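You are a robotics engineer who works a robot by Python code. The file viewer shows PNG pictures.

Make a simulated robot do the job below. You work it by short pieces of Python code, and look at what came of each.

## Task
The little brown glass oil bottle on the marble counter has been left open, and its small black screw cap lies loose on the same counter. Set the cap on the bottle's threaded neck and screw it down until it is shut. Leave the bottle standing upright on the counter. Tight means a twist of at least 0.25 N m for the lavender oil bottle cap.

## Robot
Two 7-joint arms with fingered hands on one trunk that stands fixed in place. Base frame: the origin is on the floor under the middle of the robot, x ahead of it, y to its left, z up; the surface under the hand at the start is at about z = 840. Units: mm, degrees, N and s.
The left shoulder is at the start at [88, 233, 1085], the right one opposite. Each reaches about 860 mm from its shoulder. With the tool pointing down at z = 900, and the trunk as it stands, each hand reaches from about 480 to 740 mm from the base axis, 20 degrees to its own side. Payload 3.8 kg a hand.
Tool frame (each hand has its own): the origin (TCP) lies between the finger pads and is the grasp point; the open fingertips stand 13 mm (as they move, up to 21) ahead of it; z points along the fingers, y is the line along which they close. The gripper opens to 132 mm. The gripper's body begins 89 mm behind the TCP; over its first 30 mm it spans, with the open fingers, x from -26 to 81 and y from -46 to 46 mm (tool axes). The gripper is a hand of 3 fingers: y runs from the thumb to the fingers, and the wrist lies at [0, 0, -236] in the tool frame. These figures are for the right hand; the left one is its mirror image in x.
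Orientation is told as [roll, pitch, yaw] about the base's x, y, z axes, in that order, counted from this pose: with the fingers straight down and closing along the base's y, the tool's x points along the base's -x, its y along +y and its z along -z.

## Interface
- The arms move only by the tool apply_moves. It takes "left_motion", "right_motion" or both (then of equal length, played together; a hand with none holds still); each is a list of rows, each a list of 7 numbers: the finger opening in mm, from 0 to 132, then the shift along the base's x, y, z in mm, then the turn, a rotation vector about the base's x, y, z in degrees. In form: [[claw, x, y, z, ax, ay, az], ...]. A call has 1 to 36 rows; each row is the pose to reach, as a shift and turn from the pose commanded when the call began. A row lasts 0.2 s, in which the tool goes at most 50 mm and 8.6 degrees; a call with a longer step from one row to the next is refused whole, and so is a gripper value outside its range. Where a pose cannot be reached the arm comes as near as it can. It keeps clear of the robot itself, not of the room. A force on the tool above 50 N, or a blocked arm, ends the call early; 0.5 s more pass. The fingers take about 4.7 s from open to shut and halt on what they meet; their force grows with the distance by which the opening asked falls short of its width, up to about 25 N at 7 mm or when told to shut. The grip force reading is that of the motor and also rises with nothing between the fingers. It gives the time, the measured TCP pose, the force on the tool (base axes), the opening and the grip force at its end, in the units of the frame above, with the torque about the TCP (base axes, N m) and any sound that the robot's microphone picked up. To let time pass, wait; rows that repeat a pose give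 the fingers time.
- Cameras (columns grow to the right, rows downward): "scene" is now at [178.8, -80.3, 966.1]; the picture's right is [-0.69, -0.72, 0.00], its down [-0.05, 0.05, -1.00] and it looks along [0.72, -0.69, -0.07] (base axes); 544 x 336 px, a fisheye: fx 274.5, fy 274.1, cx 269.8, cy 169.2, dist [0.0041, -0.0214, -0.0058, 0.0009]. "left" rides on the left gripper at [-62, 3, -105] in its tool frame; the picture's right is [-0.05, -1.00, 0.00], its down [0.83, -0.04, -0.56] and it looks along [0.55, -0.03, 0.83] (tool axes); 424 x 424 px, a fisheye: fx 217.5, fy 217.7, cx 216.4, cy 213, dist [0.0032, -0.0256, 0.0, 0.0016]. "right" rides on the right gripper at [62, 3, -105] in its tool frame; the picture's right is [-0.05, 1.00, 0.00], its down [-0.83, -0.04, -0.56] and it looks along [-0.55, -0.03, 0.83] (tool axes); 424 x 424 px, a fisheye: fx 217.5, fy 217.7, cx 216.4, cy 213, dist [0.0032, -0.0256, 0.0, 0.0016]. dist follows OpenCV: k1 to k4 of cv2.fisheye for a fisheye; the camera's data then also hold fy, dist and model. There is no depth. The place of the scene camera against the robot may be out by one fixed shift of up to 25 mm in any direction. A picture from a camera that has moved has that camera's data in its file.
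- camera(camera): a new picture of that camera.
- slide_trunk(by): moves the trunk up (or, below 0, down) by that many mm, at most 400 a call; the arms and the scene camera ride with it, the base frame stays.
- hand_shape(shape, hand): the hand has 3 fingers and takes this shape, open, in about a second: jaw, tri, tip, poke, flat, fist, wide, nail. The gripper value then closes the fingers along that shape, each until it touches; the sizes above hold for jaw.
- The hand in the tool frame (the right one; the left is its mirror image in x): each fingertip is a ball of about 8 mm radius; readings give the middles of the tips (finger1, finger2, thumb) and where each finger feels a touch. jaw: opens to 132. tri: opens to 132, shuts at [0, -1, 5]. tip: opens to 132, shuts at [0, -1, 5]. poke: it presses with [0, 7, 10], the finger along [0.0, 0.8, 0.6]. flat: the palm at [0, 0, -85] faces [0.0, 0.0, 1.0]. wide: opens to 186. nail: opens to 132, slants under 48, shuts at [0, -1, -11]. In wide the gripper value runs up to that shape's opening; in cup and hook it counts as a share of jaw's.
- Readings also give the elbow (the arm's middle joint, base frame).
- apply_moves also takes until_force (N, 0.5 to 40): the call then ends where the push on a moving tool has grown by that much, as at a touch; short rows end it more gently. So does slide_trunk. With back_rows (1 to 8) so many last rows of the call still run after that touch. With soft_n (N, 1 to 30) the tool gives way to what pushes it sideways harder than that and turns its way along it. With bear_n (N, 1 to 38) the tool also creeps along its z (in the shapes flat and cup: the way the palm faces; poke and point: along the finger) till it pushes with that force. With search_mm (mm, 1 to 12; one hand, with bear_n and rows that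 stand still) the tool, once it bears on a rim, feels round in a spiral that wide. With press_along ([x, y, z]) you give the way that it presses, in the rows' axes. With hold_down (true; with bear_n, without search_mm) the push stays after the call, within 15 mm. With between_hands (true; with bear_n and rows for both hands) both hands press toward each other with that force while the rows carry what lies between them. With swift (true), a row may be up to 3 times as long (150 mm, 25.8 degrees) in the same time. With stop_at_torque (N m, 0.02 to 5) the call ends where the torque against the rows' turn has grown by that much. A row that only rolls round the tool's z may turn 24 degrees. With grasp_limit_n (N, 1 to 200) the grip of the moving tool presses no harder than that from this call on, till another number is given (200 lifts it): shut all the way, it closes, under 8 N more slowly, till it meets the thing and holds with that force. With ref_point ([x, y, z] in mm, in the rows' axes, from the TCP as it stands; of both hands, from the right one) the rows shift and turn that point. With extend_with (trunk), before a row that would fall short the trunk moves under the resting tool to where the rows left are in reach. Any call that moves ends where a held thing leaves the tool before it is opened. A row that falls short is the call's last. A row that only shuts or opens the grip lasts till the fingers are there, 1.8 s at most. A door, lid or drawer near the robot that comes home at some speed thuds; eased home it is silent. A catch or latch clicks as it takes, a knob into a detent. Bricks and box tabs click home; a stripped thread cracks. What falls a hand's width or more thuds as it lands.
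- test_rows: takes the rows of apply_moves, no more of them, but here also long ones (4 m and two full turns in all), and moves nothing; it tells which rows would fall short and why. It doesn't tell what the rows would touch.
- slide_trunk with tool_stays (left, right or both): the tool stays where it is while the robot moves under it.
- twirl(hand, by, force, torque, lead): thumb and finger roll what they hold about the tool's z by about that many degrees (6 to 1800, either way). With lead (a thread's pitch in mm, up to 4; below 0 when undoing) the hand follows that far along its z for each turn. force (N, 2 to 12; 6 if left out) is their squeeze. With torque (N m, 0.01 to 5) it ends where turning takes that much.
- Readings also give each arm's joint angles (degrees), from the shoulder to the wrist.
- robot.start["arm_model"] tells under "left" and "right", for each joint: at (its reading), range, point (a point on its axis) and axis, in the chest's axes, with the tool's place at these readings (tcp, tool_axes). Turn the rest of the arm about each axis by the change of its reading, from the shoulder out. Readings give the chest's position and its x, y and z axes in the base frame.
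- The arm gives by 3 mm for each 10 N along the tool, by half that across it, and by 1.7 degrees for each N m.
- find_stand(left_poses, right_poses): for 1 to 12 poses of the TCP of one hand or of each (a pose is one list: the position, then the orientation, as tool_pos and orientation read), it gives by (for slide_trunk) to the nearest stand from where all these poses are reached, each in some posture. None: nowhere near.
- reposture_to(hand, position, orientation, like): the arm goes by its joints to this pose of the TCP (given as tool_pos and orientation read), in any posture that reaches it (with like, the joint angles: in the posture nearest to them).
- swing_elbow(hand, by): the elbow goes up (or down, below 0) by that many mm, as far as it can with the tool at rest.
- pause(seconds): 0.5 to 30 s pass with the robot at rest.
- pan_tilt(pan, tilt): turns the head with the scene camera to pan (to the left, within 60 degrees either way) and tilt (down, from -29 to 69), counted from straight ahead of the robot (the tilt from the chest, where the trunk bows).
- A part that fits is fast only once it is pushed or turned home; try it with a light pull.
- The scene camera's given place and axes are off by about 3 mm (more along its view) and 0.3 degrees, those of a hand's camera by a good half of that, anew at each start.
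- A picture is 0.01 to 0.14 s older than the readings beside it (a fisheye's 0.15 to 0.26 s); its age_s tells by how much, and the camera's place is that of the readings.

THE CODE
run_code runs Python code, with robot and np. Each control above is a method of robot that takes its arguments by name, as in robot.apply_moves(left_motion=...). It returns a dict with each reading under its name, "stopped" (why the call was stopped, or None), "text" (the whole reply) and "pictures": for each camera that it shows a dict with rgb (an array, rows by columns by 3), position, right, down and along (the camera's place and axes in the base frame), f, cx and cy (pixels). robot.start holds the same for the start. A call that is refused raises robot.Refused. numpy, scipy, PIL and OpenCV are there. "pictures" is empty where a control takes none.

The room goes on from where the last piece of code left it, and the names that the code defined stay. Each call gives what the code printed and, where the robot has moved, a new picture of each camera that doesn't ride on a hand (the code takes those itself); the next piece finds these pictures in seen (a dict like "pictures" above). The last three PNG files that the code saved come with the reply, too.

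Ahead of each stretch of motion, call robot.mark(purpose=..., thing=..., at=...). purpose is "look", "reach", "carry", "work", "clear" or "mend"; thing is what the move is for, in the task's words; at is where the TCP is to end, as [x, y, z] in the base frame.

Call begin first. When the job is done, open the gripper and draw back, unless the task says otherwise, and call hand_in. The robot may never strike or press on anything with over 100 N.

Request:
begin()

```text
The code runs in /workdir/runs/start0.
clock: 0.0
left_tool_pos: [437.2, -44.6, 1052.8]
left_orientation: [0.0, 0.0, 0.0]
left_wrist_force: [-0.3, -0.2, 0.1]
left_torque: [-0.02, -0.01, 0.02]
left_width: 131.9
left_grasp_force: 0.0
left_shape: jaw
left_fingertips: [[-12.0, 73.3, 4.8], [11.7, 73.3, 5.3], [-0.9, -75.2, 4.1]]
left_joint angles: [131.6, 34.0, -60.6, 86.9, -73.1, 108.2, -2.9]
left_elbow: [395.6, 233.5, 1186.7]
right_tool_pos: [300.2, -319.5, 1162.5]
right_orientation: [0.0, 0.0, 0.0]
right_wrist_force: [0.2, 0.5, -0.9]
right_torque: [0.04, -0.04, 0.0]
right_width: 131.6
right_grasp_force: 0.1
right_shape: jaw
right_fingertips: [[12.0, 74.8, 5.1], [-11.4, 74.5, 5.2], [-0.5, -75.8, 3.3]]
right_joint angles: [53.0, 136.6, 11.0, 108.1, -34.6, 106.8, 126.2]
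right_elbow: [66.0, -469.7, 1292.3]
trunk travel left (down, up): [-373.0, 109.0]
chest position: [41.1, 0.1, 1071.8]
chest axes: [[0.8913, 0.0, -0.4535], [0.0, 1.0, 0.0], [0.4535, 0.0, 0.8913]]
head pan, tilt: [-43.6, 3.9]
at 0 s; pictures: scene
```

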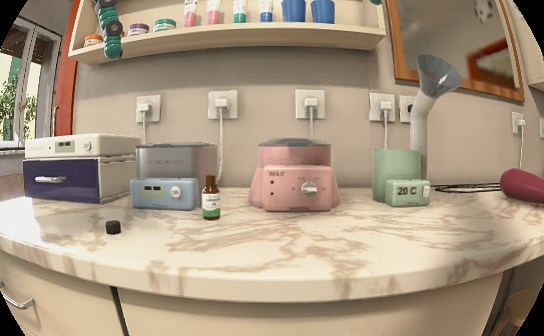

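```python
from PIL import Image
import cv2, json
print(robot.start.keys())
print(robot.start['arm_model'])
P={}
for c in ['scene','left','right']:
    r=robot.camera(camera=c)
    p=r['pictures'][c]
    P[c]=p
    print(c,{k:v for k,v in p.items() if k!='rgb'})
    im=Image.fromarray(p['rgb']); im=im.resize((im.width*3,im.height*3),Image.LANCZOS); im.save(f'{c}.png')
```

```text
dict_keys(['stopped', 'text', 'clock', 'left_tool_pos', 'left_orientation', 'left_wrist_force', 'left_torque', 'left_width', 'left_grasp_force', 'left_shape', 'left_fingertips', 'left_joint angles', 'left_elbow', 'right_tool_pos', 'right_orientation', 'right_wrist_force', 'right_torque', 'right_width', 'right_grasp_force', 'right_shape', 'right_fingertips', 'right_joint angles', 'right_elbow', 'trunk travel left (down, up)', 'chest position', 'chest axes', 'head pan, tilt', 'pictures', 'arm_model'])
{'left': {'at': [131.61, 34.01, -60.63, 86.91, -73.07, 108.21, -2.91], 'range': [[-66.0, 170.0], [-23.0, 147.0], [-147.0, 147.0], [2.0, 144.0], [-164.0, 164.0], [-115.0, 115.0], [-172.0, 172.0]], 'point': [[20.0, 173.9, 0.0], [35.3, 232.9, 32.4], [104.5, 241.5, 99.4], [261.9, 233.2, 263.6], [273.9, 147.0, 312.3], [254.0, -45.0, 373.1], [279.0, -45.0, 324.1]], 'axis': [[0.0, -0.9553, -0.2955], [-0.6641, -0.221, 0.7143], [-0.7157, -0.0887, -0.6928], [0.6849, -0.2838, -0.6711], [0.0983, 0.9486, -0.3007], [0.8901, 0.0513, 0.4528], [-0.4534, 0.0002, 0.8913]], 'slides': [False, False, False, False, False, False, False], 'tcp': [361.2, -45.0, 162.5], 'tool_axes': [[-0.8913, -0.0005, -0.4534], [-0.0004, 1.0, -0.0004], [0.4534, -0.0002, -0.8913]]}, 'right': {'at': [53.0, 136.55, 10.99, 108.14, -34.62, 106.79, 126.19], 'range': [[-66.0, 170.0], [-23.0, 147.0], [-147.0, 147.0], [2.0, 144.0], [-164.0, 164.0], [-115.0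, 115.0], [-172.0, 172.0]], 'point': [[20.0, -173.9, 0.0], [36.3, -240.5, 7.8], [-1.6, -312.6, 59.9], [-76.4, -470.5, 205.9], [-30.1, -434.4, 286.5], [82.7, -320.0, 409.6], [107.6, -320.0, 360.6]], 'axis': [[0.0, -0.9553, 0.2955], [-0.6019, -0.236, -0.7629], [-0.3916, -0.7454, 0.5395], [-0.798, 0.5671, 0.2042], [0.5573, 0.5651, 0.6083], [-0.5263, 0.8071, -0.2677], [0.4539, 0.0004, -0.8911]], 'slides': [False, False, False, False, False, False, False], 'tcp': [189.9, -319.9, 199.0], 'tool_axes': [[-0.8911, 0.0, -0.4539], [-0.0002, 1.0, 0.0004], [0.4539, 0.0004, -0.8911]]}}
scene {'position': array([178.8, -80.3, 966.1]), 'right': array([-0.6897, -0.7241,  0.    ]), 'down': array([-0.0497,  0.0473, -0.9976]), 'along': array([ 0.7224, -0.6881, -0.0686]), 'f': 274.5, 'cx': 269.8, 'cy': 169.2, 'fy': 274.1, 'dist': array([ 0.0041, -0.0214, -0.0058,  0.0009]), 'model': 'fisheye', 'age_s': 0.227}
left {'position': array([ 497.2,  -41.6, 1158.7]), 'right': array([ 0.0549, -0.9985,  0.0012]), 'down': array([-0.8304, -0.0449,  0.5554]), 'along': array([-0.5546, -0.0315, -0.8316]), 'f': 217.5, 'cx': 216.4, 'cy': 213.0, 'fy': 217.7, 'dist': array([ 0.0032, -0.0256,  0.    ,  0.0016]), 'model': 'fisheye', 'age_s': 0.191}
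right {'position': array([ 239.8, -316.2, 1268.2]), 'right': array([0.0509, 0.9987, 0.0011]), 'down': array([ 0.8307, -0.0429,  0.5551]), 'along': array([ 0.5545, -0.0274, -0.8318]), 'f': 217.5, 'cx': 216.4, 'cy': 213.0, 'fy': 217.7, 'dist': array([ 0.0032, -0.0256,  0.    ,  0.0016]), 'model': 'fisheye', 'age_s': 0.183}
at 0 s; pictures: scene.png, left.png, right.png
```

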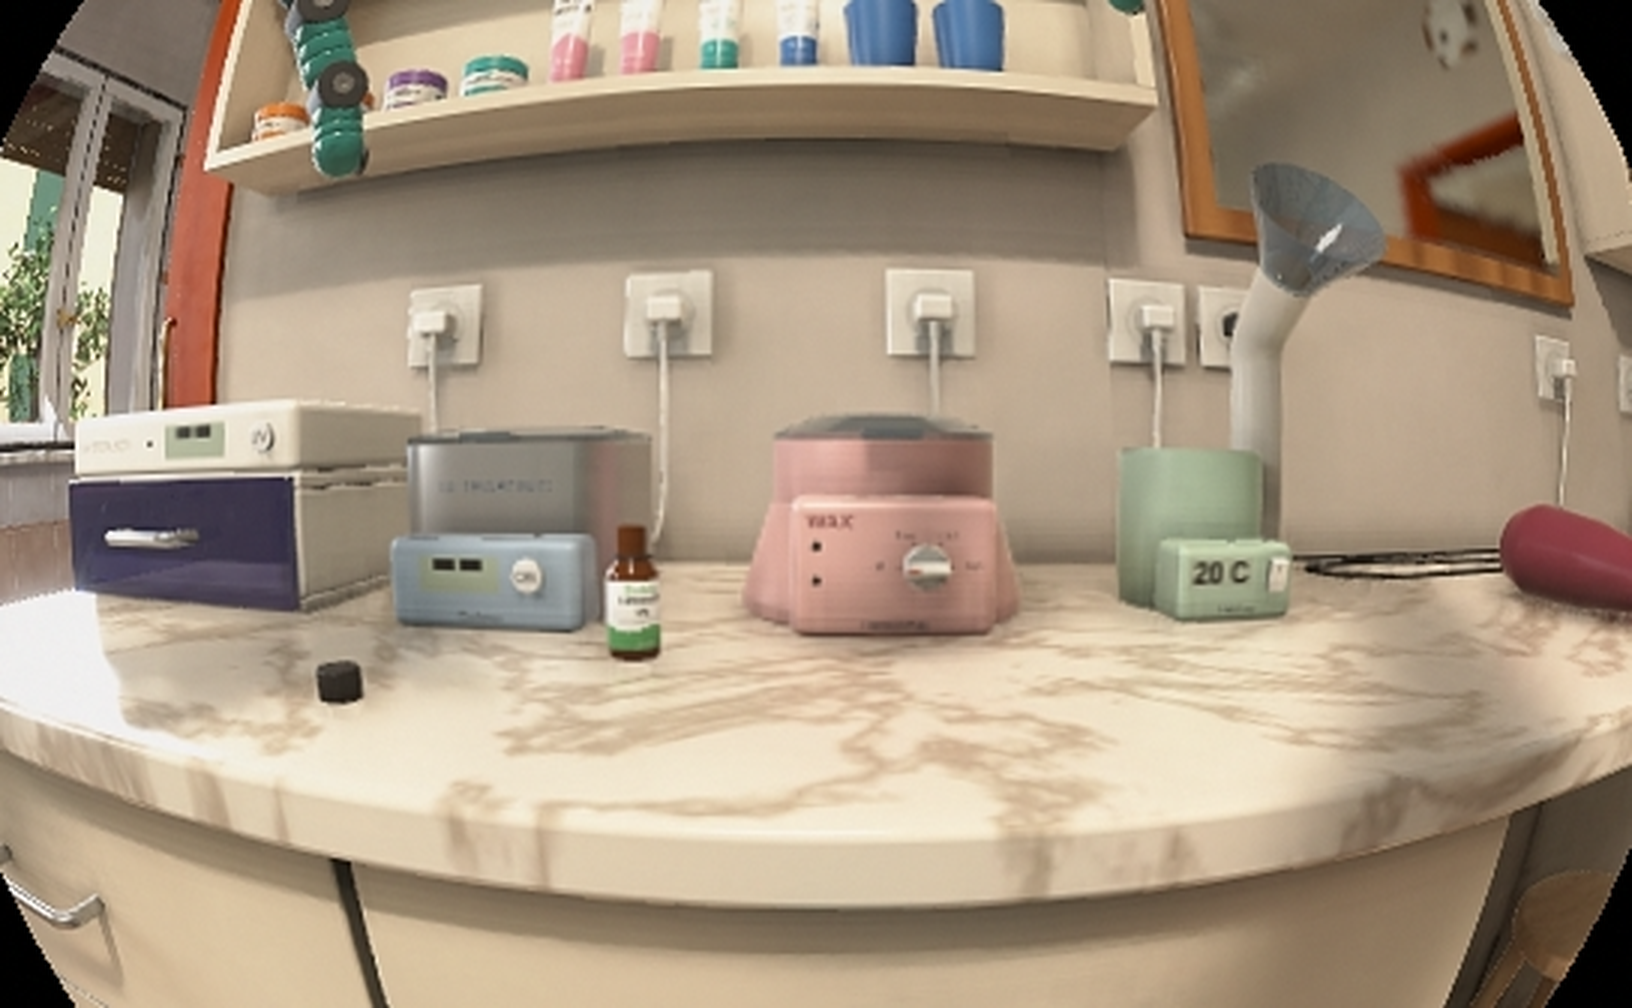

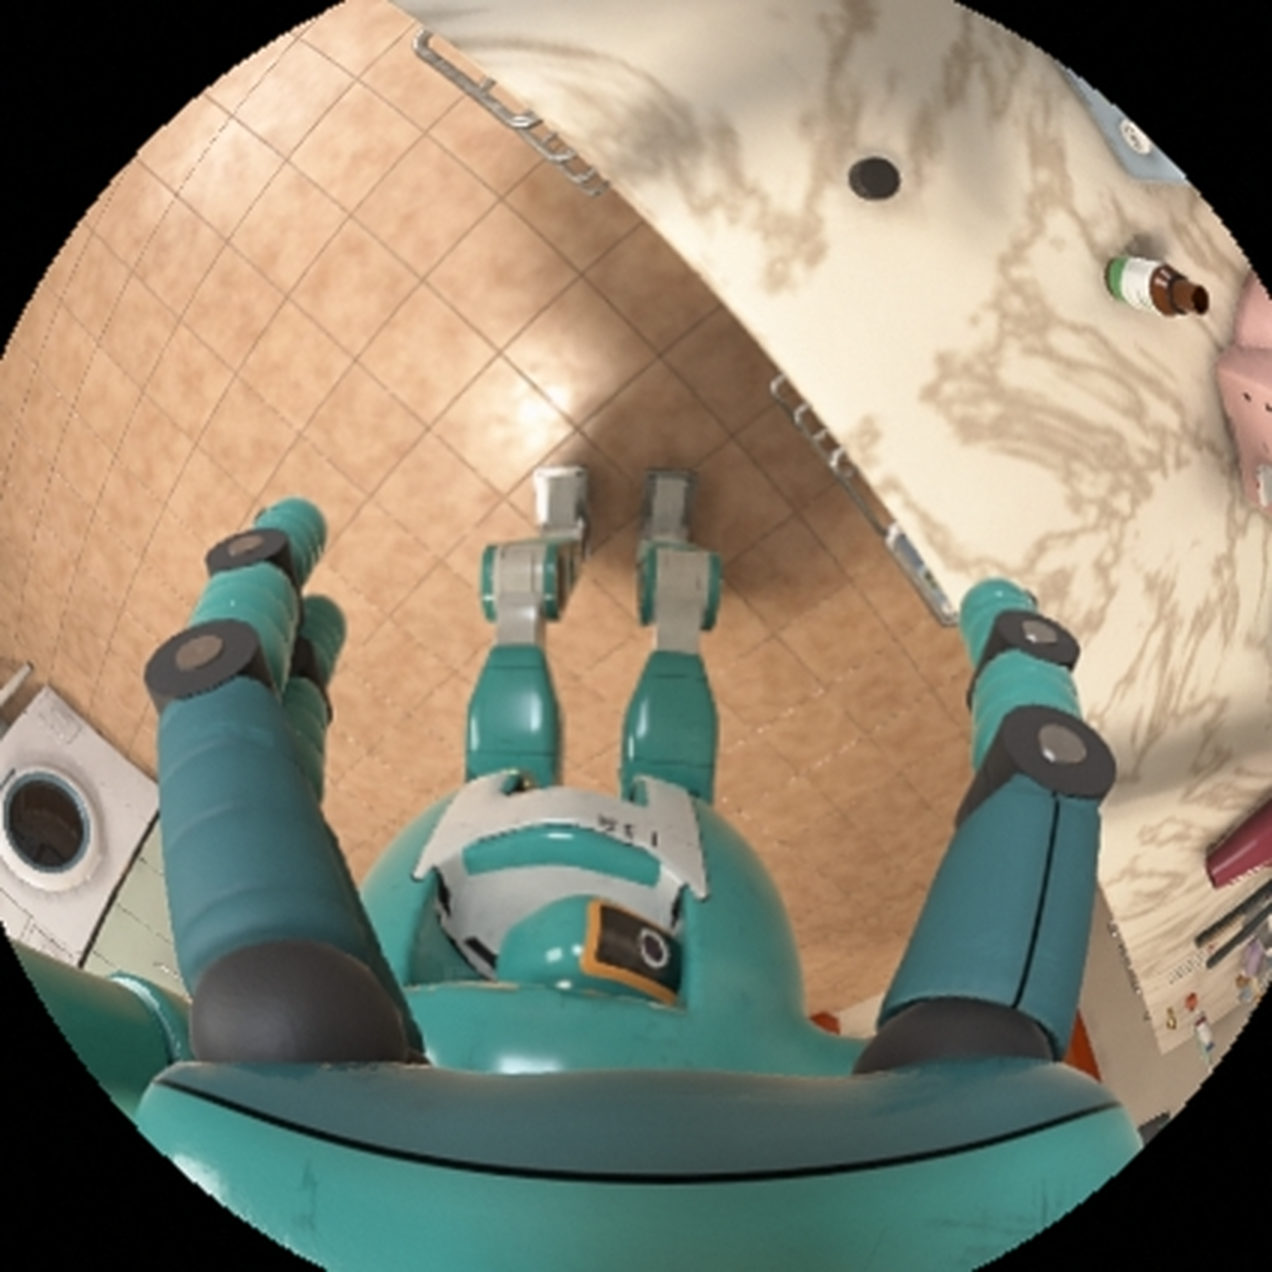

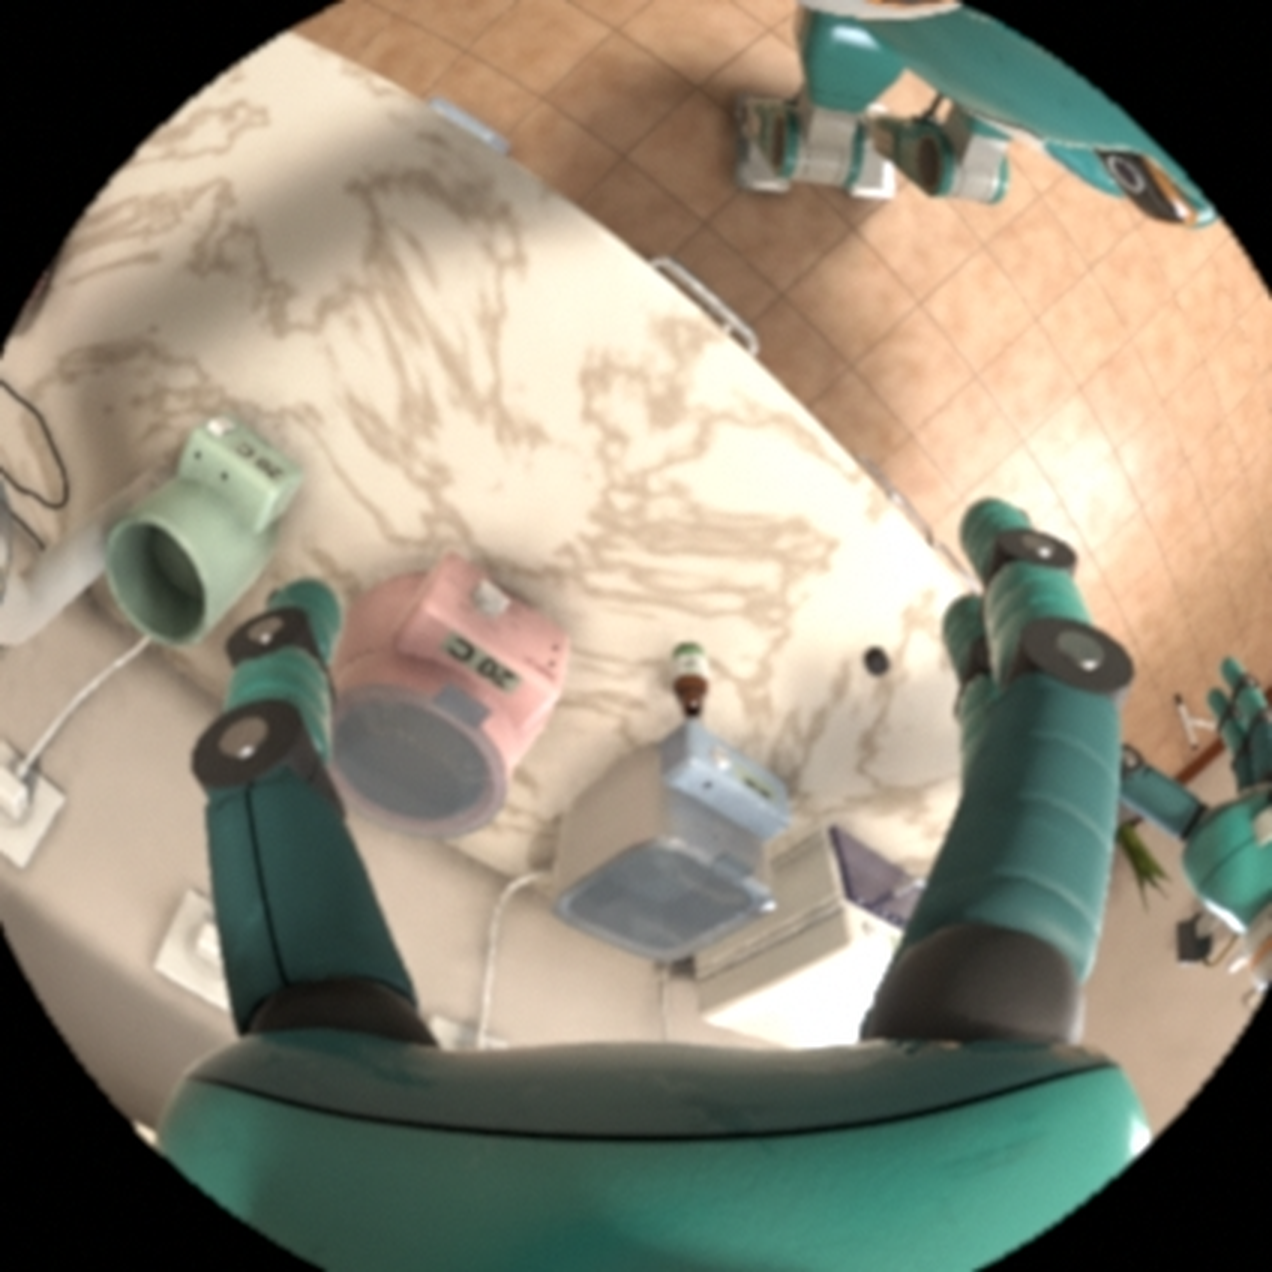

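```python
from scipy.spatial.transform import Rotation as Rot
from PIL import ImageDraw
np.set_printoptions(precision=2,suppress=True,linewidth=150)
def ray(p,u,v):
    K=np.array([[p['f'],0,p['cx']],[0,p['fy'],p['cy']],[0,0,1.]])
    xd=(u-p['cx'])/p['f']; yd=(v-p['cy'])/p['fy']
    td=np.hypot(xd,yd); t=td; k=p['dist']
    for i in range(30):
        f=t*(1+k[0]*t**2+k[1]*t**4+k[2]*t**6+k[3]*t**8)-td
        df=1+3*k[0]*t**2+5*k[1]*t**4+7*k[2]*t**6+9*k[3]*t**8
        t-=f/df
    s=np.sin(t)/max(td,1e-9)
    d=xd*s*np.array(p['right'])+yd*s*np.array(p['down'])+np.cos(t)*np.array(p['along'])
    return np.array(p['position'],float),d/np.linalg.norm(d)
def proj(p,X):
    X=np.atleast_2d(np.array(X,float))-np.array(p['position'])
    x=X@p['right'];y=X@p['down'];z=X@p['along']
    r=np.hypot(x,y);t=np.arctan2(r,z);k=p['dist']
    td=t*(1+k[0]*t**2+k[1]*t**4+k[2]*t**6+k[3]*t**8)
    r=np.maximum(r,1e-9)
    return np.stack([p['cx']+p['f']*td*x/r,p['cy']+p['fy']*td*y/r],1)
def onz(p,u,v,z):
    o,d=ray(p,u,v); return o+d*(z-o[2])/d[2]
def tri(*obs):
    A=np.zeros((3,3));b=np.zeros(3);R=[]
    for p,u,v in obs:
        o,d=ray(p,u,v);M=np.eye(3)-np.outer(d,d);A+=M;b+=M@o;R.append((o,M))
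    X=np.linalg.solve(A,b)
    return X,[round(float(np.linalg.norm(M@(X-o))),2) for o,M in R]
def crop(p,u,v,h,name=None,s=None,pts=None,grid=True):
    s=s or max(1,int(900/(2*h)))
    u0,v0=int(u-h),int(v-h)
    im=Image.fromarray(p['rgb']).crop((u0,v0,u0+2*h,v0+2*h)).resize((2*h*s,2*h*s),Image.BICUBIC)
    d=ImageDraw.Draw(im)
    if grid:
        st=5 if h<=30 else (10 if h<=70 else 20)
        for a in range((u0//st+1)*st,u0+2*h,st):
            x=(a-u0+.5)*s; d.line([x,0,x,8],fill='red'); d.text((x+2,8),str(a),fill='red')
        for a in range((v0//st+1)*st,v0+2*h,st):
            y=(a-v0+.5)*s; d.line([0,y,8,y],fill='red'); d.text((10,y-4),str(a),fill='red')
    if pts is not None:
        for q in proj(p,pts):
            x=(q[0]-u0+.5)*s;y=(q[1]-v0+.5)*s; d.ellipse([x-1,y-1,x+1,y+1],fill=(0,255,255))
    if name: im.save(name)
    return im
def side(ims,name):
    W=sum(i.width for i in ims);H=max(i.height for i in ims)
    o=Image.new('RGB',(W,H));x=0
    for i in ims:o.paste(i,(x,0));x+=i.width
    o.save(name)
side([crop(P['scene'],113,227,16,s=22),crop(P['scene'],211,197,29,s=12)],'a.png')
side([crop(P['left'],291,59,16,s=22),crop(P['left'],385,95,25,s=14)],'b.png')
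side([crop(P['right'],292,220,16,s=22),crop(P['right'],230,226,20,s=18)],'c.png')
print(tri((P['scene'],112.7,227),(P['left'],291.3,59),(P['right'],291.7,219.8)))
print(tri((P['scene'],210,175.5),(P['left'],399.7,100),(P['right'],230.5,235.5)))
```

```text
(array([ 546.18, -143.68,  861.85]), [6.12, 5.76, 7.52])
(array([ 534.8 , -296.53,  921.66]), [7.05, 5.72, 6.91])
at 0 s; pictures: a.png, b.png, c.png
```

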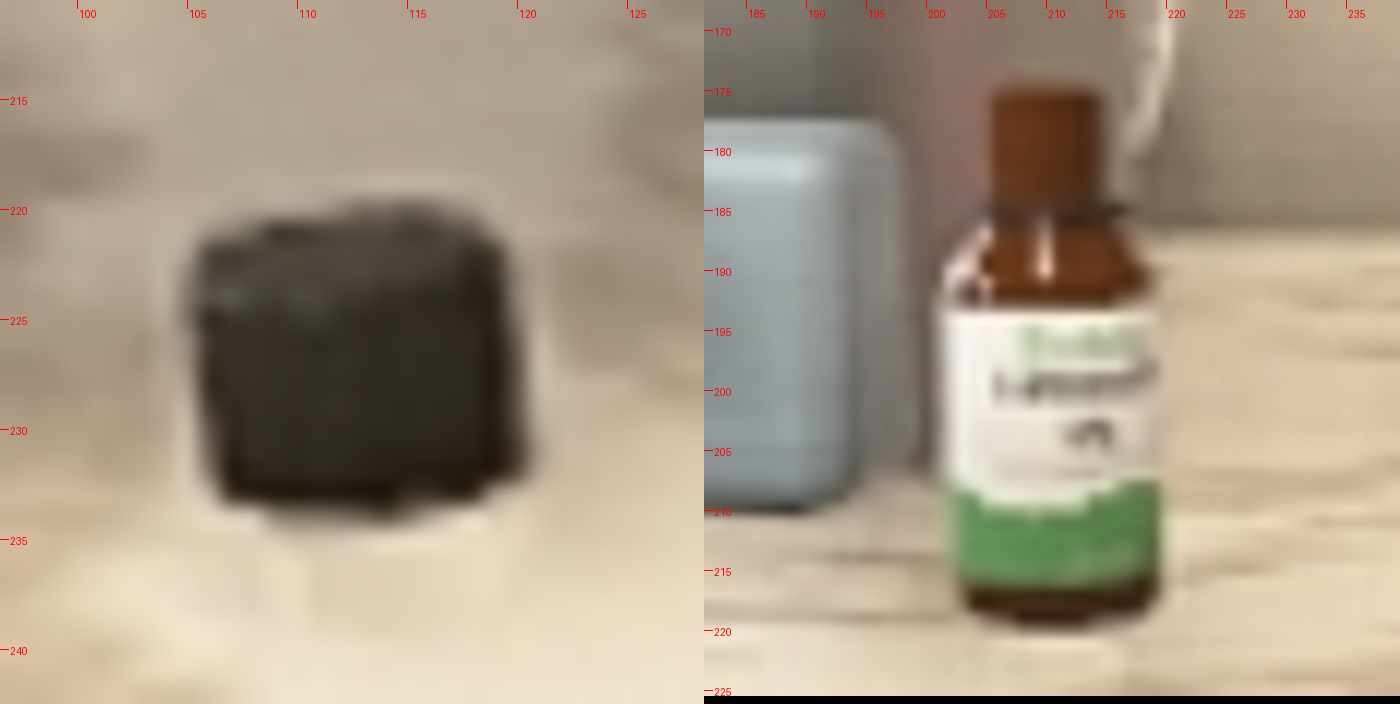

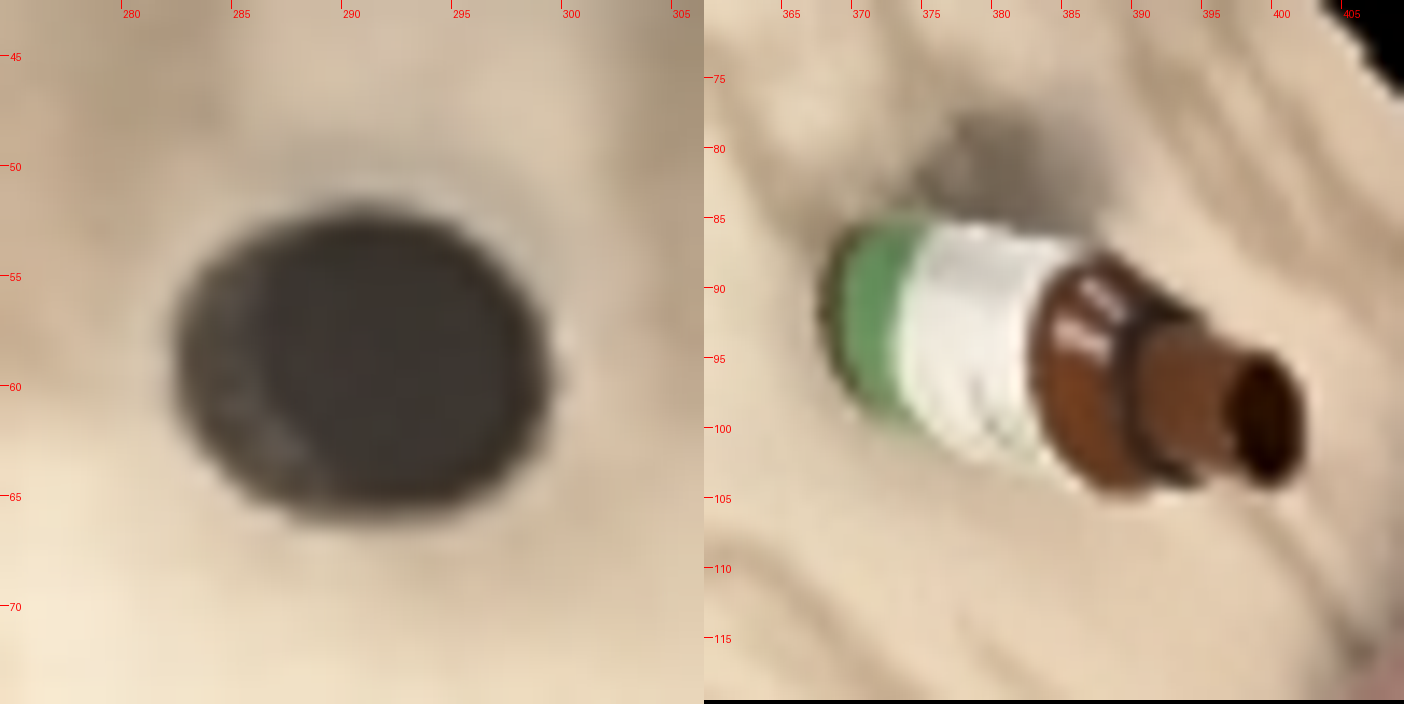

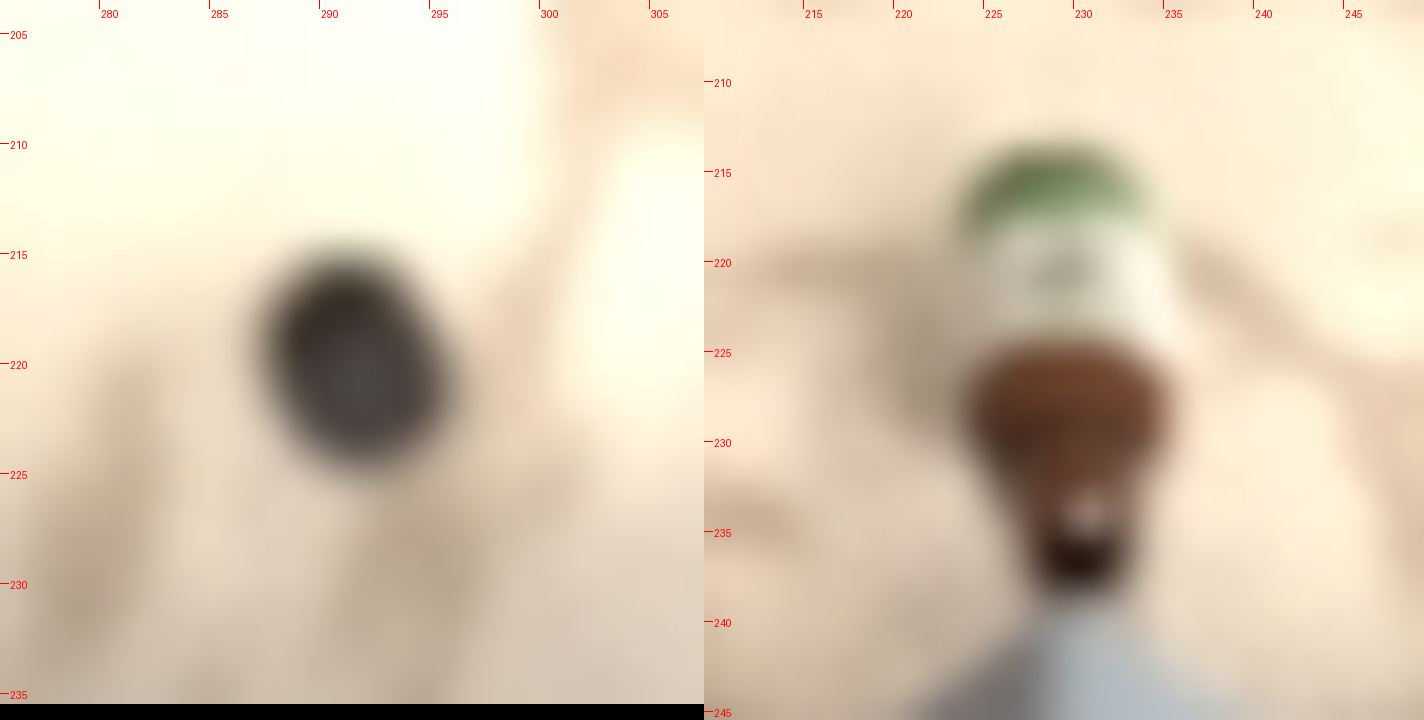

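```python
cap,e=tri((P['left'],290.9,59.2),(P['right'],291.6,219.9));print('cap mid',cap,e)
mouth,e=tri((P['left'],399.6,99.4),(P['right'],230.4,236.4));print('mouth',mouth,e)
base,e=tri((P['left'],373.3,92.6),(P['right'],228.8,218));print('base',base,e)
for X,uv in [(cap,(112.8,227.1)),(mouth,(210,175)),(base,(211,217.8))]:
    o,d=ray(P['scene'],*uv); t=(X-o)@d; print(t,X-(o+t*d))
print('cap on 849',onz(P['left'],290.9,59.2,849),onz(P['right'],291.6,219.9,849))
print('base on 840',onz(P['left'],373.3,92.6,840),onz(P['right'],228.8,218,840))
# top-down ortho maps on z=840
def ortho(p,z,x0=100,x1=900,y0=-750,y1=150):
    xs=np.arange(x1,x0,-1.);ys=np.arange(y1,y0,-1.)
    X,Y=np.meshgrid(xs,ys,indexing='ij')
    uv=proj(p,np.stack([X.ravel(),Y.ravel(),np.full(X.size,z)],1)).astype(np.float32)
    im=cv2.remap(p['rgb'],uv[:,0].reshape(X.shape),uv[:,1].reshape(X.shape),cv2.INTER_CUBIC)
    im=Image.fromarray(im);d=ImageDraw.Draw(im)
    for x in range(x0,x1,100): d.line([0,x1-x,im.width,x1-x],fill=(255,0,0));d.text((2,x1-x-10),str(x),fill='blue')
    for y in range((y0//100+1)*100,y1,100): d.line([y1-y,0,y1-y,im.height],fill=(255,0,0));d.text((y1-y+2,2),str(y),fill='blue')
    return im
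ortho(P['right'],840).save('a.png');ortho(P['left'],840).save('b.png')
```

```text
cap mid [ 550.99 -143.5   845.26] [1.08, 1.08]
mouth [ 539.77 -300.96  910.26] [0.31, 0.31]
base [ 539.89 -301.08  841.27] [0.42, 0.42]
395.84088265700103 [ -5.03   2.02 -20.14]
426.3318826445777 [ -2.76  -1.43 -18.37]
440.82724698400204 [ -5.58  -0.24 -18.79]
cap on 849 [ 549.49 -141.55  849.  ] [ 549.29 -145.52  849.  ]
base on 840 [ 539.73 -301.75  840.  ] [ 541.23 -301.23  840.  ]
at 0 s; pictures: a.png, b.png
```

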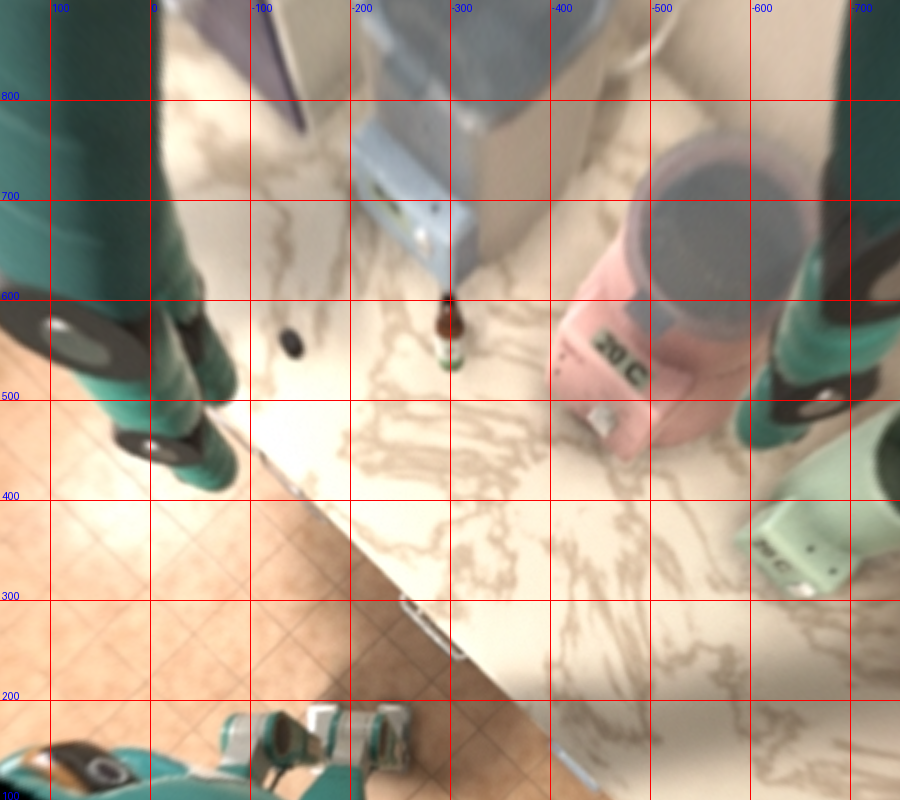

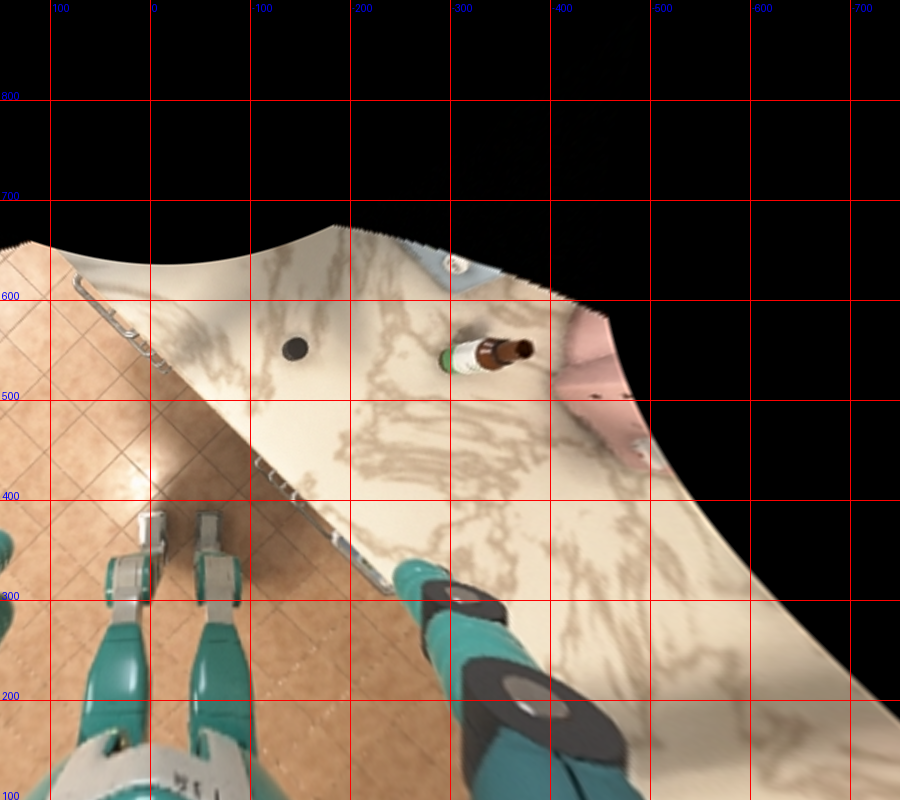

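```python
R0=np.diag([-1.,1,-1])
def Rof(o): return Rot.from_euler('xyz',o,degrees=True)
def ease(n,a=0.25):
    # trapezoid speed profile
    t=(np.arange(n)+.5)/n
    v=np.minimum(1,np.minimum(t/a,(1-t)/a)); s=np.cumsum(v); return s/s[-1]
def bez(pts,s):
    pts=[np.array(p,float) for p in pts]
    while len(pts)>1: pts=[(1-s)*a+s*b for a,b in zip(pts[:-1],pts[1:])]
    return pts[0]
def chk(rows):
    r=np.array(rows);p=np.vstack([[0,0,0],r[:,1:4]]);q=Rot.from_rotvec(np.vstack([[0,0,0],r[:,4:7]]),degrees=True)
    return np.linalg.norm(np.diff(p,axis=0),axis=1).max(),max(np.degrees((q[i+1]*q[i].inv()).magnitude()) for i in range(len(r)))
Lp=np.array(robot.start['left_tool_pos']);Rp=np.array(robot.start['right_tool_pos'])
AZ=-65;PIT=12
Lori=[0,-(90-PIT),AZ]
Lrot=Rof(Lori); Lax=Lrot.as_matrix()@R0; print(Lax)
B=np.array([540,-301,865.])
Lwait=B-235*Lax[:,2]+[0,0,10];print(Lwait)
Rh=np.array([551,-143.5,905.])
n=24;S=ease(n,0.15)
rowsR=[[132+(44-132)*min(1,(i+1)/20),*(bez([Rp,[500,-230,1090],[551,-143.5,1010],Rh],s)-Rp),0,0,165*s] for i,s in enumerate(S)]
SL=list(ease(18,0.2))+[1]*(n-18)
rowsL=[[132+(60-132)*min(1,(i+1)/16),*(bez([Lp,[410,-20,980],Lwait],s)-Lp),*(Lrot.as_rotvec(degrees=True)*s)] for i,s in enumerate(SL)]
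print(chk(rowsR),chk(rowsL))
f=lambda rows:[[float(x) for x in r] for r in rows]
t=robot.test_rows(left_motion=f(rowsL),right_motion=f(rowsR));print(t)
# continuing to the bottle
r2=f(rowsR[1::2])+[[20,*(np.array([551,-143.5,860])-Rp),0,0,165],[20,*(np.array([540,-301,935])-Rp),0,0,270],[20,*(np.array([540,-301,920])-Rp),0,0,270]]+[[20,*(np.array([540,-301,915])-Rp),0,0,a] for a in (180,90,0,-40)]
l2=f(rowsL[1::2])+[rowsL[-1],rowsL[-1]]+[[60,*(B-Lp),*Lrot.as_rotvec(degrees=True)]]*5
t=robot.test_rows(left_motion=f(l2),right_motion=f(r2));print(t['text'])
print(robot.find_stand(left_poses=[[*map(float,B),*Lori]],right_poses=[[551,-143.5,860,0,0,165],[540,-301,915,0,0,-90]])['text'])
```

```text
[[-0.09  0.91  0.41]
 [ 0.19  0.42 -0.89]
 [-0.98  0.   -0.21]]
[442.85 -92.67 923.86]
(np.float64(29.920034411647258), np.float64(8.070652173913075)) (np.float64(11.8557009043952), np.float64(6.791138417602017))
{'stopped': None, 'text': 'right hand would fall short: row 12, 13, 14, 15, 16, 17, 18, 19, 20, 21, 22, 23, 24 (row 12: joint 2 at its end (1 is at the shoulder); short by 14.0 mm and 6.0 degrees; another posture of the arm reaches the last pose; with extend_with the robot looks for a place from which the rows are in reach)\nleft fingertips at the last pose, as now bent (base frame): [[513.0, -69.0, 935.0], [511.0, -64.0, 912.0], [377.0, -128.0, 924.0]]\nright fingertips at the last pose, as now bent (base frame): [[544.0, -218.0, 901.0], [521.0, -212.0, 901.0], [571.0, -71.0, 902.0]]', 'right hand would fall short': 'row 12, 13, 14, 15, 16, 17, 18, 19, 20, 21, 22, 23, 24 (row 12: joint 2 at its end (1 is at the shoulder); short by 14.0 mm and 6.0 degrees; another posture of the arm reaches the last pose; with extend_with the robot looks for a place from which the rows are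 in reach)', 'left fingertips at the last pose, as now bent (base frame)': [[513.0, -69.0, 935.0], [511.0, -64.0, 912.0], [377.0, -128.0, 924.0]], 'right fingertips at the last pose, as now bent (base frame)': [[544.0, -218.0, 901.0], [521.0, -212.0, 901.0], [571.0, -71.0, 902.0]], 'pictures': {}}
right hand would fall short: row 6, 7, 8, 9, 10, 11, 12, 13, 14 (row 6: joint 2 at its end (1 is at the shoulder); short by 14.0 mm and 6.0 degrees; another posture of the arm reaches the last pose; with extend_with the robot looks for a place from which the rows are in reach)
left fingertips at the last pose, as now bent (base frame): [[610.0, -277.0, 876.0], [608.0, -272.0, 853.0], [474.0, -337.0, 865.0]]
right fingertips at the last pose, as now bent (base frame): [[579.0, -237.0, 911.0], [598.0, -252.0, 911.0], [493.0, -359.0, 912.0]]
by: -100.0
at 0 s; pictures: scene
```

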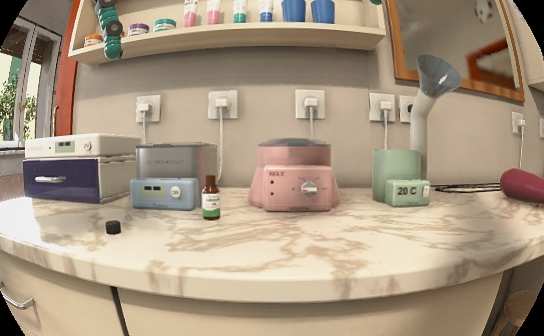

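```python
from scipy.optimize import least_squares
AM=robot.start['arm_model']
CH=(np.array(robot.start['chest position']),np.array(robot.start['chest axes']).T)
def fk(hand,q,ch=None):
    ch=ch or CH
    m=AM[hand];R=np.eye(3);t=np.zeros(3);pts=[]
    for i in range(7):
        p=np.array(m['point'][i]);a=np.array(m['axis'][i]);a/=np.linalg.norm(a)
        pts.append(R@p+t)
        Ri=Rot.from_rotvec(a*np.radians(q[i]-m['at'][i])).as_matrix()
        t=R@(p-Ri@p)+t;R=R@Ri
    tcp=R@np.array(m['tcp'])+t;A=R@np.array(m['tool_axes']).T
    return ch[1]@tcp+ch[0],ch[1]@A,np.array([ch[1]@p+ch[0] for p in pts])
for h in ['left','right']:
    print(fk(h,AM[h]['at']))
def ik(hand,pos,A,q0,ch=None,w=0.002):
    rg=np.array(AM[hand]['range'])
    q0=np.clip(q0,rg[:,0]+.01,rg[:,1]-.01)
    def res(q):
        p,a,_=fk(hand,q,ch)
        return np.r_[p-pos,3*Rot.from_matrix(a@A.T).as_rotvec(degrees=True),w*(q-q0)]
    s=least_squares(res,q0,bounds=(rg[:,0],rg[:,1]),max_nfev=60)
    return s.x,np.linalg.norm(s.fun[:6])
rng=np.random.default_rng(0)
def allik(hand,pos,ori,n=40,ch=None):
    rg=np.array(AM[hand]['range']);out=[]
    for i in range(n):
        q,e=ik(hand,np.array(pos,float),Rof(ori).as_matrix()@R0,rng.uniform(rg[:,0],rg[:,1]),ch)
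        if e<1: out.append(np.r_[q,fk(hand,q,ch)[2][3]])
    out=np.array(out); return out[np.argsort(out[:,-1])] if len(out) else out
print(allik('right',[551,-143.5,860],[0,0,165]).round())
print(allik('right',[540,-301,915],[0,0,165]).round())
```

```text
(array([ 436.73,  -44.9 , 1052.83]), array([[-1., -0., -0.],
       [-0.,  1., -0.],
       [ 0., -0., -1.]]), array([[  58.93,  174.  , 1062.73],
       [  87.26,  233.  , 1084.67],
       [ 179.32,  241.6 , 1113.  ],
       [ 394.07,  233.3 , 1187.98],
       [ 426.86,  147.1 , 1225.94],
       [ 436.69,  -44.9 , 1289.16],
       [ 436.75,  -44.9 , 1234.14]]))
(array([ 300.6 , -319.8 , 1163.05]), array([[-1.,  0.,  0.],
       [ 0.,  1.,  0.],
       [-0.,  0., -1.]]), array([[  58.93, -173.8 , 1062.73],
       [  76.99, -240.4 , 1062.29],
       [  66.84, -312.5 , 1125.91],
       [  66.38, -470.4 , 1289.97],
       [ 144.2 , -434.3 , 1340.81],
       [ 300.56, -319.9 , 1399.37],
       [ 300.54, -319.9 , 1344.41]]))
[[  88.   43.  -36.   92.   70. -115.  161.  374. -354.  980.]
 [  88.   43.  -36.   91. -110.  115.  -19.  374. -354.  980.]
 [  94.   49.  -47.   92.   79. -107.  163.  375. -372. 1016.]
 [  97.   52.  -53.   92.   83. -102.  164.  375. -378. 1037.]
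 [  98.   52.  -54.   92.  -97.  102.  -16.  376. -379. 1040.]
 [  98.   53.  -55.   92.  -96.  101.  -16.  376. -380. 1042.]
 [ 100.   54.  -58.   92.  -95.   99.  -16.  376. -381. 1050.]
 [ 107.   57.  -70.   92.   92.  -92.  165.  375. -385. 1086.]
 [ 109.   57.  -73.   92.  -87.   90.  -16.  374. -385. 1095.]
 [ 111.   58.  -76.   92.   95.  -88.  164.  374. -384. 1103.]
 [ 117.   59.  -84.   92.  -81.   83.  -16.  372. -381. 1128.]
 [ 144.  -23.  127.   92.   81.   82. -112.  297.    9. 1135.]
 [ 121.   59.  -91.   92.  -78.   79.  -17.  371. -377. 1146.]
 [ 153.  -15.  144.   92.   70.   70. -109.  300.  -10. 1188.]
 [ 140.   54. -121.   92.  119.  -63.  156.  362. -339. 1220.]
 [ 150.   47. -137.   92.  -46.   53.  -32.  353. -299. 1258.]
 [ 155.   42. -147.   91.  -34.   48.  -40.  347. -268. 1276.]]
[[  84.   66.  -29.   94.   82. -115.  147.  317. -459. 1029.]
 [  84.   66.  -29.   94.   82. -115.  147.  317. -459. 1029.]
 [  84.   66.  -29.   94.   82. -115.  147.  317. -459. 1029.]
 [  84.   66.  -29.   94.  -98.  115.  -33.  317. -459. 1029.]
 [ 113.   -9.   77.   95.  -80. -115.   47.  371.  -86. 1030.]
 [ 113.   -9.   77.   95.  -80. -115.   47.  371.  -86. 1030.]
 [ 113.   -9.   77.   95.  -80. -115.   47.  371.  -86. 1030.]
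 [ 113.   -9.   77.   95.  -80. -115.   47.  371.  -86. 1030.]
 [ 113.   -9.   77.   95.  100.  115. -133.  371.  -86. 1030.]
 [ 113.   -9.   77.   95.  100.  115. -133.  371.  -86. 1030.]
 [ 113.   -9.   77.   95.  100.  115. -133.  371.  -86. 1030.]
 [ 117.  -10.   83.   95.   96.  111. -134.  370.  -78. 1048.]
 [  89.   71.  -40.   94.   88. -108.  147.  310. -470. 1060.]
 [ 121.  -10.   88.   95.  -87. -107.   46.  368.  -72. 1065.]
 [  93.   74.  -47.   94.  -89.  104.  -33.  307. -473. 1077.]
 [ 126.  -10.   95.   95.  -91. -102.   46.  365.  -67. 1088.]
 [ 128.  -10.   98.   95.   87.  100. -134.  364.  -65. 1098.]
 [ 103.   78.  -63.   95.  -83.   97.  -33.  301. -476. 1114.]
 [ 106.   79.  -67.   95.  -82.   95.  -33.  299. -476. 1123.]
 [ 108.   79.  -69.   95.   99.  -94.  146.  298. -476. 1127.]
 [ 115.   80.  -79.   95.  -78.   90.  -34.  296. -473. 1147.]
 [ 117.   80.  -82.   95.  -77.   89.  -35.  295. -472. 1152.]
 [ 120.   81.  -87.   95.  -76.   87.  -35.  294. -471. 1161.]
 [ 125.   81.  -93.   95.  106.  -84.  144.  292. -468. 1172.]
 [ 127.   80.  -96.   95.  107.  -83.  144.  292. -466. 1177.]
 [ 143.   78. -119.   95.  -65.   75.  -39.  289. -448. 1219.]
 [ 151.    2.  133.   94.   64.   73. -127.  342.  -89. 1225.]
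 [ -31.  146.   50.   84.  -55.   72.  -47.  274. -416. 1226.]
 [ -28.  147.   46.   85.  -52.   71.  -48.  274. -411. 1233.]
 [ -28.  147.   46.   85.  -52.   71.  -48.  274. -411. 1233.]
 [ -28.  147.   46.   85.  -52.   71.  -48.  274. -411. 1233.]
 [ -28.  147.   46.   85.  128.  -71.  132.  274. -411. 1233.]
 [ -28.  147.   46.   85.  128.  -71.  132.  274. -411. 1233.]
 [ -28.  147.   46.   85.  128.  -71.  132.  274. -411. 1233.]
 [ 148.   76. -127.   95.  118.  -71.  139.  288. -439. 1235.]
 [ 150.   75. -131.   94.  -60.   69.  -42.  288. -433. 1242.]
 [ 151.   74. -133.   94.  -59.   69.  -43.  287. -431. 1246.]]
at 0 s; pictures: none, as the robot has not moved
```

```python
def mkR(c1,c2,yaw=165,n=24):
    S=ease(n,0.15)
    return [[132+(44-132)*min(1,(i+1)/20),*(bez([Rp,c1,c2,Rh],s)-Rp),0,0,yaw*s] for i,s in enumerate(S)]
for c1,c2 in [([384,-261,1076],[500,-180,990]),([380,-320,1040],[540,-190,970]),([380,-350,1020],[520,-220,970]),([340,-380,1000],[500,-250,970]),([320,-320,1000],[500,-180,960]),([400,-400,1050],[540,-260,980])]:
    rr=mkR(c1,c2)
    t=robot.test_rows(left_motion=f(rowsL),right_motion=f(rr));print(c1,c2,chk(rr),t['text'].split('\n')[0][:260])
q0=np.array(AM['right']['at']);q1,e=ik('right',Rh,Rof([0,0,165]).as_matrix()@R0,np.array([107,57,-70,92,-88,92,-15.]))
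print(q1,e)
for s in np.linspace(0,1,11):
    p,a,pts=fk('right',q0+(q1-q0)*s);print(p,a[:,2],pts[3],pts[5])
```

```text
[384, -261, 1076] [500, -180, 990] (np.float64(21.11085601028951), np.float64(8.070652173913075)) right hand would fall short: row 17, 18, 19, 20, 21, 22, 23, 24 (row 17: joint 2 at its end (1 is at the shoulder); short by 20.0 mm and 8.0 degrees; another posture of the arm reaches the last pose; with extend_with the robot looks for a place from which the 
[380, -320, 1040] [540, -190, 970] (np.float64(22.816318858060818), np.float64(8.070652173913075)) right hand would fall short: row 17, 18, 19, 20, 21, 22, 23, 24 (row 17: joint 2 at its end (1 is at the shoulder); short by 19.0 mm and 8.0 degrees; another posture of the arm reaches the last pose; with extend_with the robot looks for a place from which the 
[380, -350, 1020] [520, -220, 970] (np.float64(22.269932494350687), np.float64(8.070652173913075)) right hand would fall short: row 18, 19, 20, 21, 22, 23, 24 (row 18: joint 2 at its end (1 is at the shoulder); short by 16.0 mm and 7.0 degrees; another posture of the arm reaches the last pose; with extend_with the robot looks for a place from which the rows
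[340, -380, 1000] [500, -250, 970] (np.float64(22.228489870868806), np.float64(8.070652173913075)) right hand would fall short: row 19, 20, 21, 22, 23, 24 (row 19: joint 2 at its end (1 is at the shoulder); short by 17.0 mm and 6.0 degrees; another posture of the arm reaches the last pose; with extend_with the robot looks for a place from which the rows are
[320, -320, 1000] [500, -180, 960] (np.float64(22.447373825769382), np.float64(8.070652173913075)) right hand would fall short: row 18, 19, 20, 21, 22, 23, 24 (row 18: joint 2 at its end (1 is at the shoulder); short by 20.0 mm and 8.0 degrees; another posture of the arm reaches the last pose; with extend_with the robot looks for a place from which the rows
[400, -400, 1050] [540, -260, 980] (np.float64(22.286477212174084), np.float64(8.070652173913075)) right hand would fall short: row 18, 19, 20, 21, 22, 23, 24 (row 18: joint 2 at its end (1 is at the shoulder); short by 9.0 mm and 3.0 degrees; another posture of the arm reaches the last pose; with extend_with the robot looks for a place from which the rows 
[111.32  57.5  -67.98  91.26 -85.01  95.94 -15.78] 9.402446167825829e-06
[ 300.6  -319.8  1163.05] [ 0.  0. -1.] [  66.38 -470.4  1289.97] [ 300.56 -319.9  1399.37]
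[ 326.77 -347.15 1145.65] [ 0.03  0.1  -0.99] [  79.19 -500.31 1255.66] [ 318.63 -371.72 1380.55]
[ 355.57 -364.78 1120.49] [ 0.05  0.19 -0.98] [  99.95 -522.27 1220.62] [ 343.86 -409.75 1352.19]
[ 386.61 -370.46 1089.96] [ 0.05  0.26 -0.97] [ 127.88 -535.43 1187.02] [ 375.66 -431.1  1318.11]
[ 418.67 -363.22 1056.78] [ 0.03  0.3  -0.95] [ 161.63 -539.29 1156.84] [ 412.07 -434.15 1282.11]
[ 449.99 -343.5  1023.46] [-0.    0.32 -0.95] [ 199.44 -533.68 1131.77] [ 450.12 -418.67 1247.51]
[ 478.72 -313.04  992.03] [-0.03  0.31 -0.95] [ 239.23 -518.81 1113.02] [ 486.27 -385.85 1216.73]
[ 503.41 -274.59  963.86] [-0.06  0.27 -0.96] [ 278.77 -495.26 1101.34] [ 516.96 -338.17 1191.06]
[ 523.37 -231.42  939.7 ] [-0.07  0.2  -0.98] [ 315.81 -463.89 1096.91] [ 539.14 -279.09 1170.63]
[ 538.87 -186.81  919.97] [-0.05  0.11 -0.99] [ 348.28 -425.85 1099.41] [ 550.76 -212.73 1154.56]
[ 551.  -143.5  905. ] [ 0.  0. -1.] [ 374.38 -382.48 1108.01] [ 551.03 -143.43 1141.32]
at 0 s; pictures: scene
```

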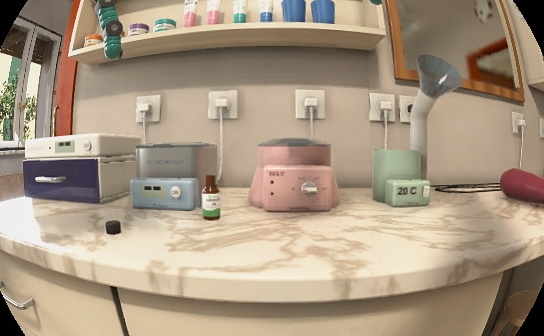

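```python
SS=np.array([-4.5,0,-19.])
def sc(p):
    q=dict(p);q['position']=np.array(p['position'])+SS;return q
PS=sc(P['scene'])
side([crop(P['right'],45,185,50,s=7),crop(P['scene'],425,125,85,s=4)],'a.png')
print('green cup rim centre',tri((PS,396.5,150),(P['right'],52.5,192)))
print('pipe',tri((PS,419,140),(P['right'],8,203)),tri((PS,419,120),(P['right'],2,208)))
print('funnel',tri((PS,420,57),(P['right'],4,180)),tri((PS,430,56),(P['right'],4,175)))
print('pink lid',tri((PS,294,143),(P['right'],139,253)))
print('blue lid',tri((PS,176,144),(P['right'],220,300)))
print('blue lid corner',tri((PS,192,145),(P['right'],223,282)))
print('socket',tri((PS,310,103),(P['right'],3,265)),tri((PS,222,104),(P['right'],70,316)))
n=24;S=ease(n,0.15);rr=[]
for i,s in enumerate(S):
    p,a,pts=fk('right',q0+(q1-q0)*s)
    rr.append([100,*(p-Rp),*Rot.from_matrix(a@R0.T).as_rotvec(degrees=True)])
print(chk(rr),robot.test_rows(left_motion=f(rowsL),right_motion=f(rr))['text'][:200])
```

```text
green cup rim centre (array([ 383.43, -658.82,  950.81]), [0.99, 0.99])
pipe (array([ 376.64, -814.16,  979.64]), [2.07, 2.07]) (array([ 363.07, -769.35, 1027.62]), [1.65, 1.65])
funnel (array([ 287.73, -561.1 , 1117.54]), [6.03, 6.03]) (array([ 275.25, -560.14, 1116.97]), [1.07, 1.07])
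pink lid (array([ 534.71, -490.16,  961.81]), [0.21, 0.21])
blue lid (array([ 714.06, -326.44,  959.55]), [5.45, 5.45])
blue lid corner (array([ 636.49, -320.47,  957.78]), [0.72, 0.72])
socket (array([ 489.18, -630.36, 1096.39]), [98.28, 98.28]) (array([ 620.4 , -512.71, 1087.01]), [118.81, 118.81])
(np.float64(26.34453308661721), np.float64(10.083790452227579)) right hand would fall short: row 20, 21, 22, 23, 24 (row 20: joint 2 at its end (1 is at the shoulder); short by 23.0 mm and 9.0 degrees; another posture of the arm reaches the last pose; with extend_
at 0 s; pictures: scene, a.png
```

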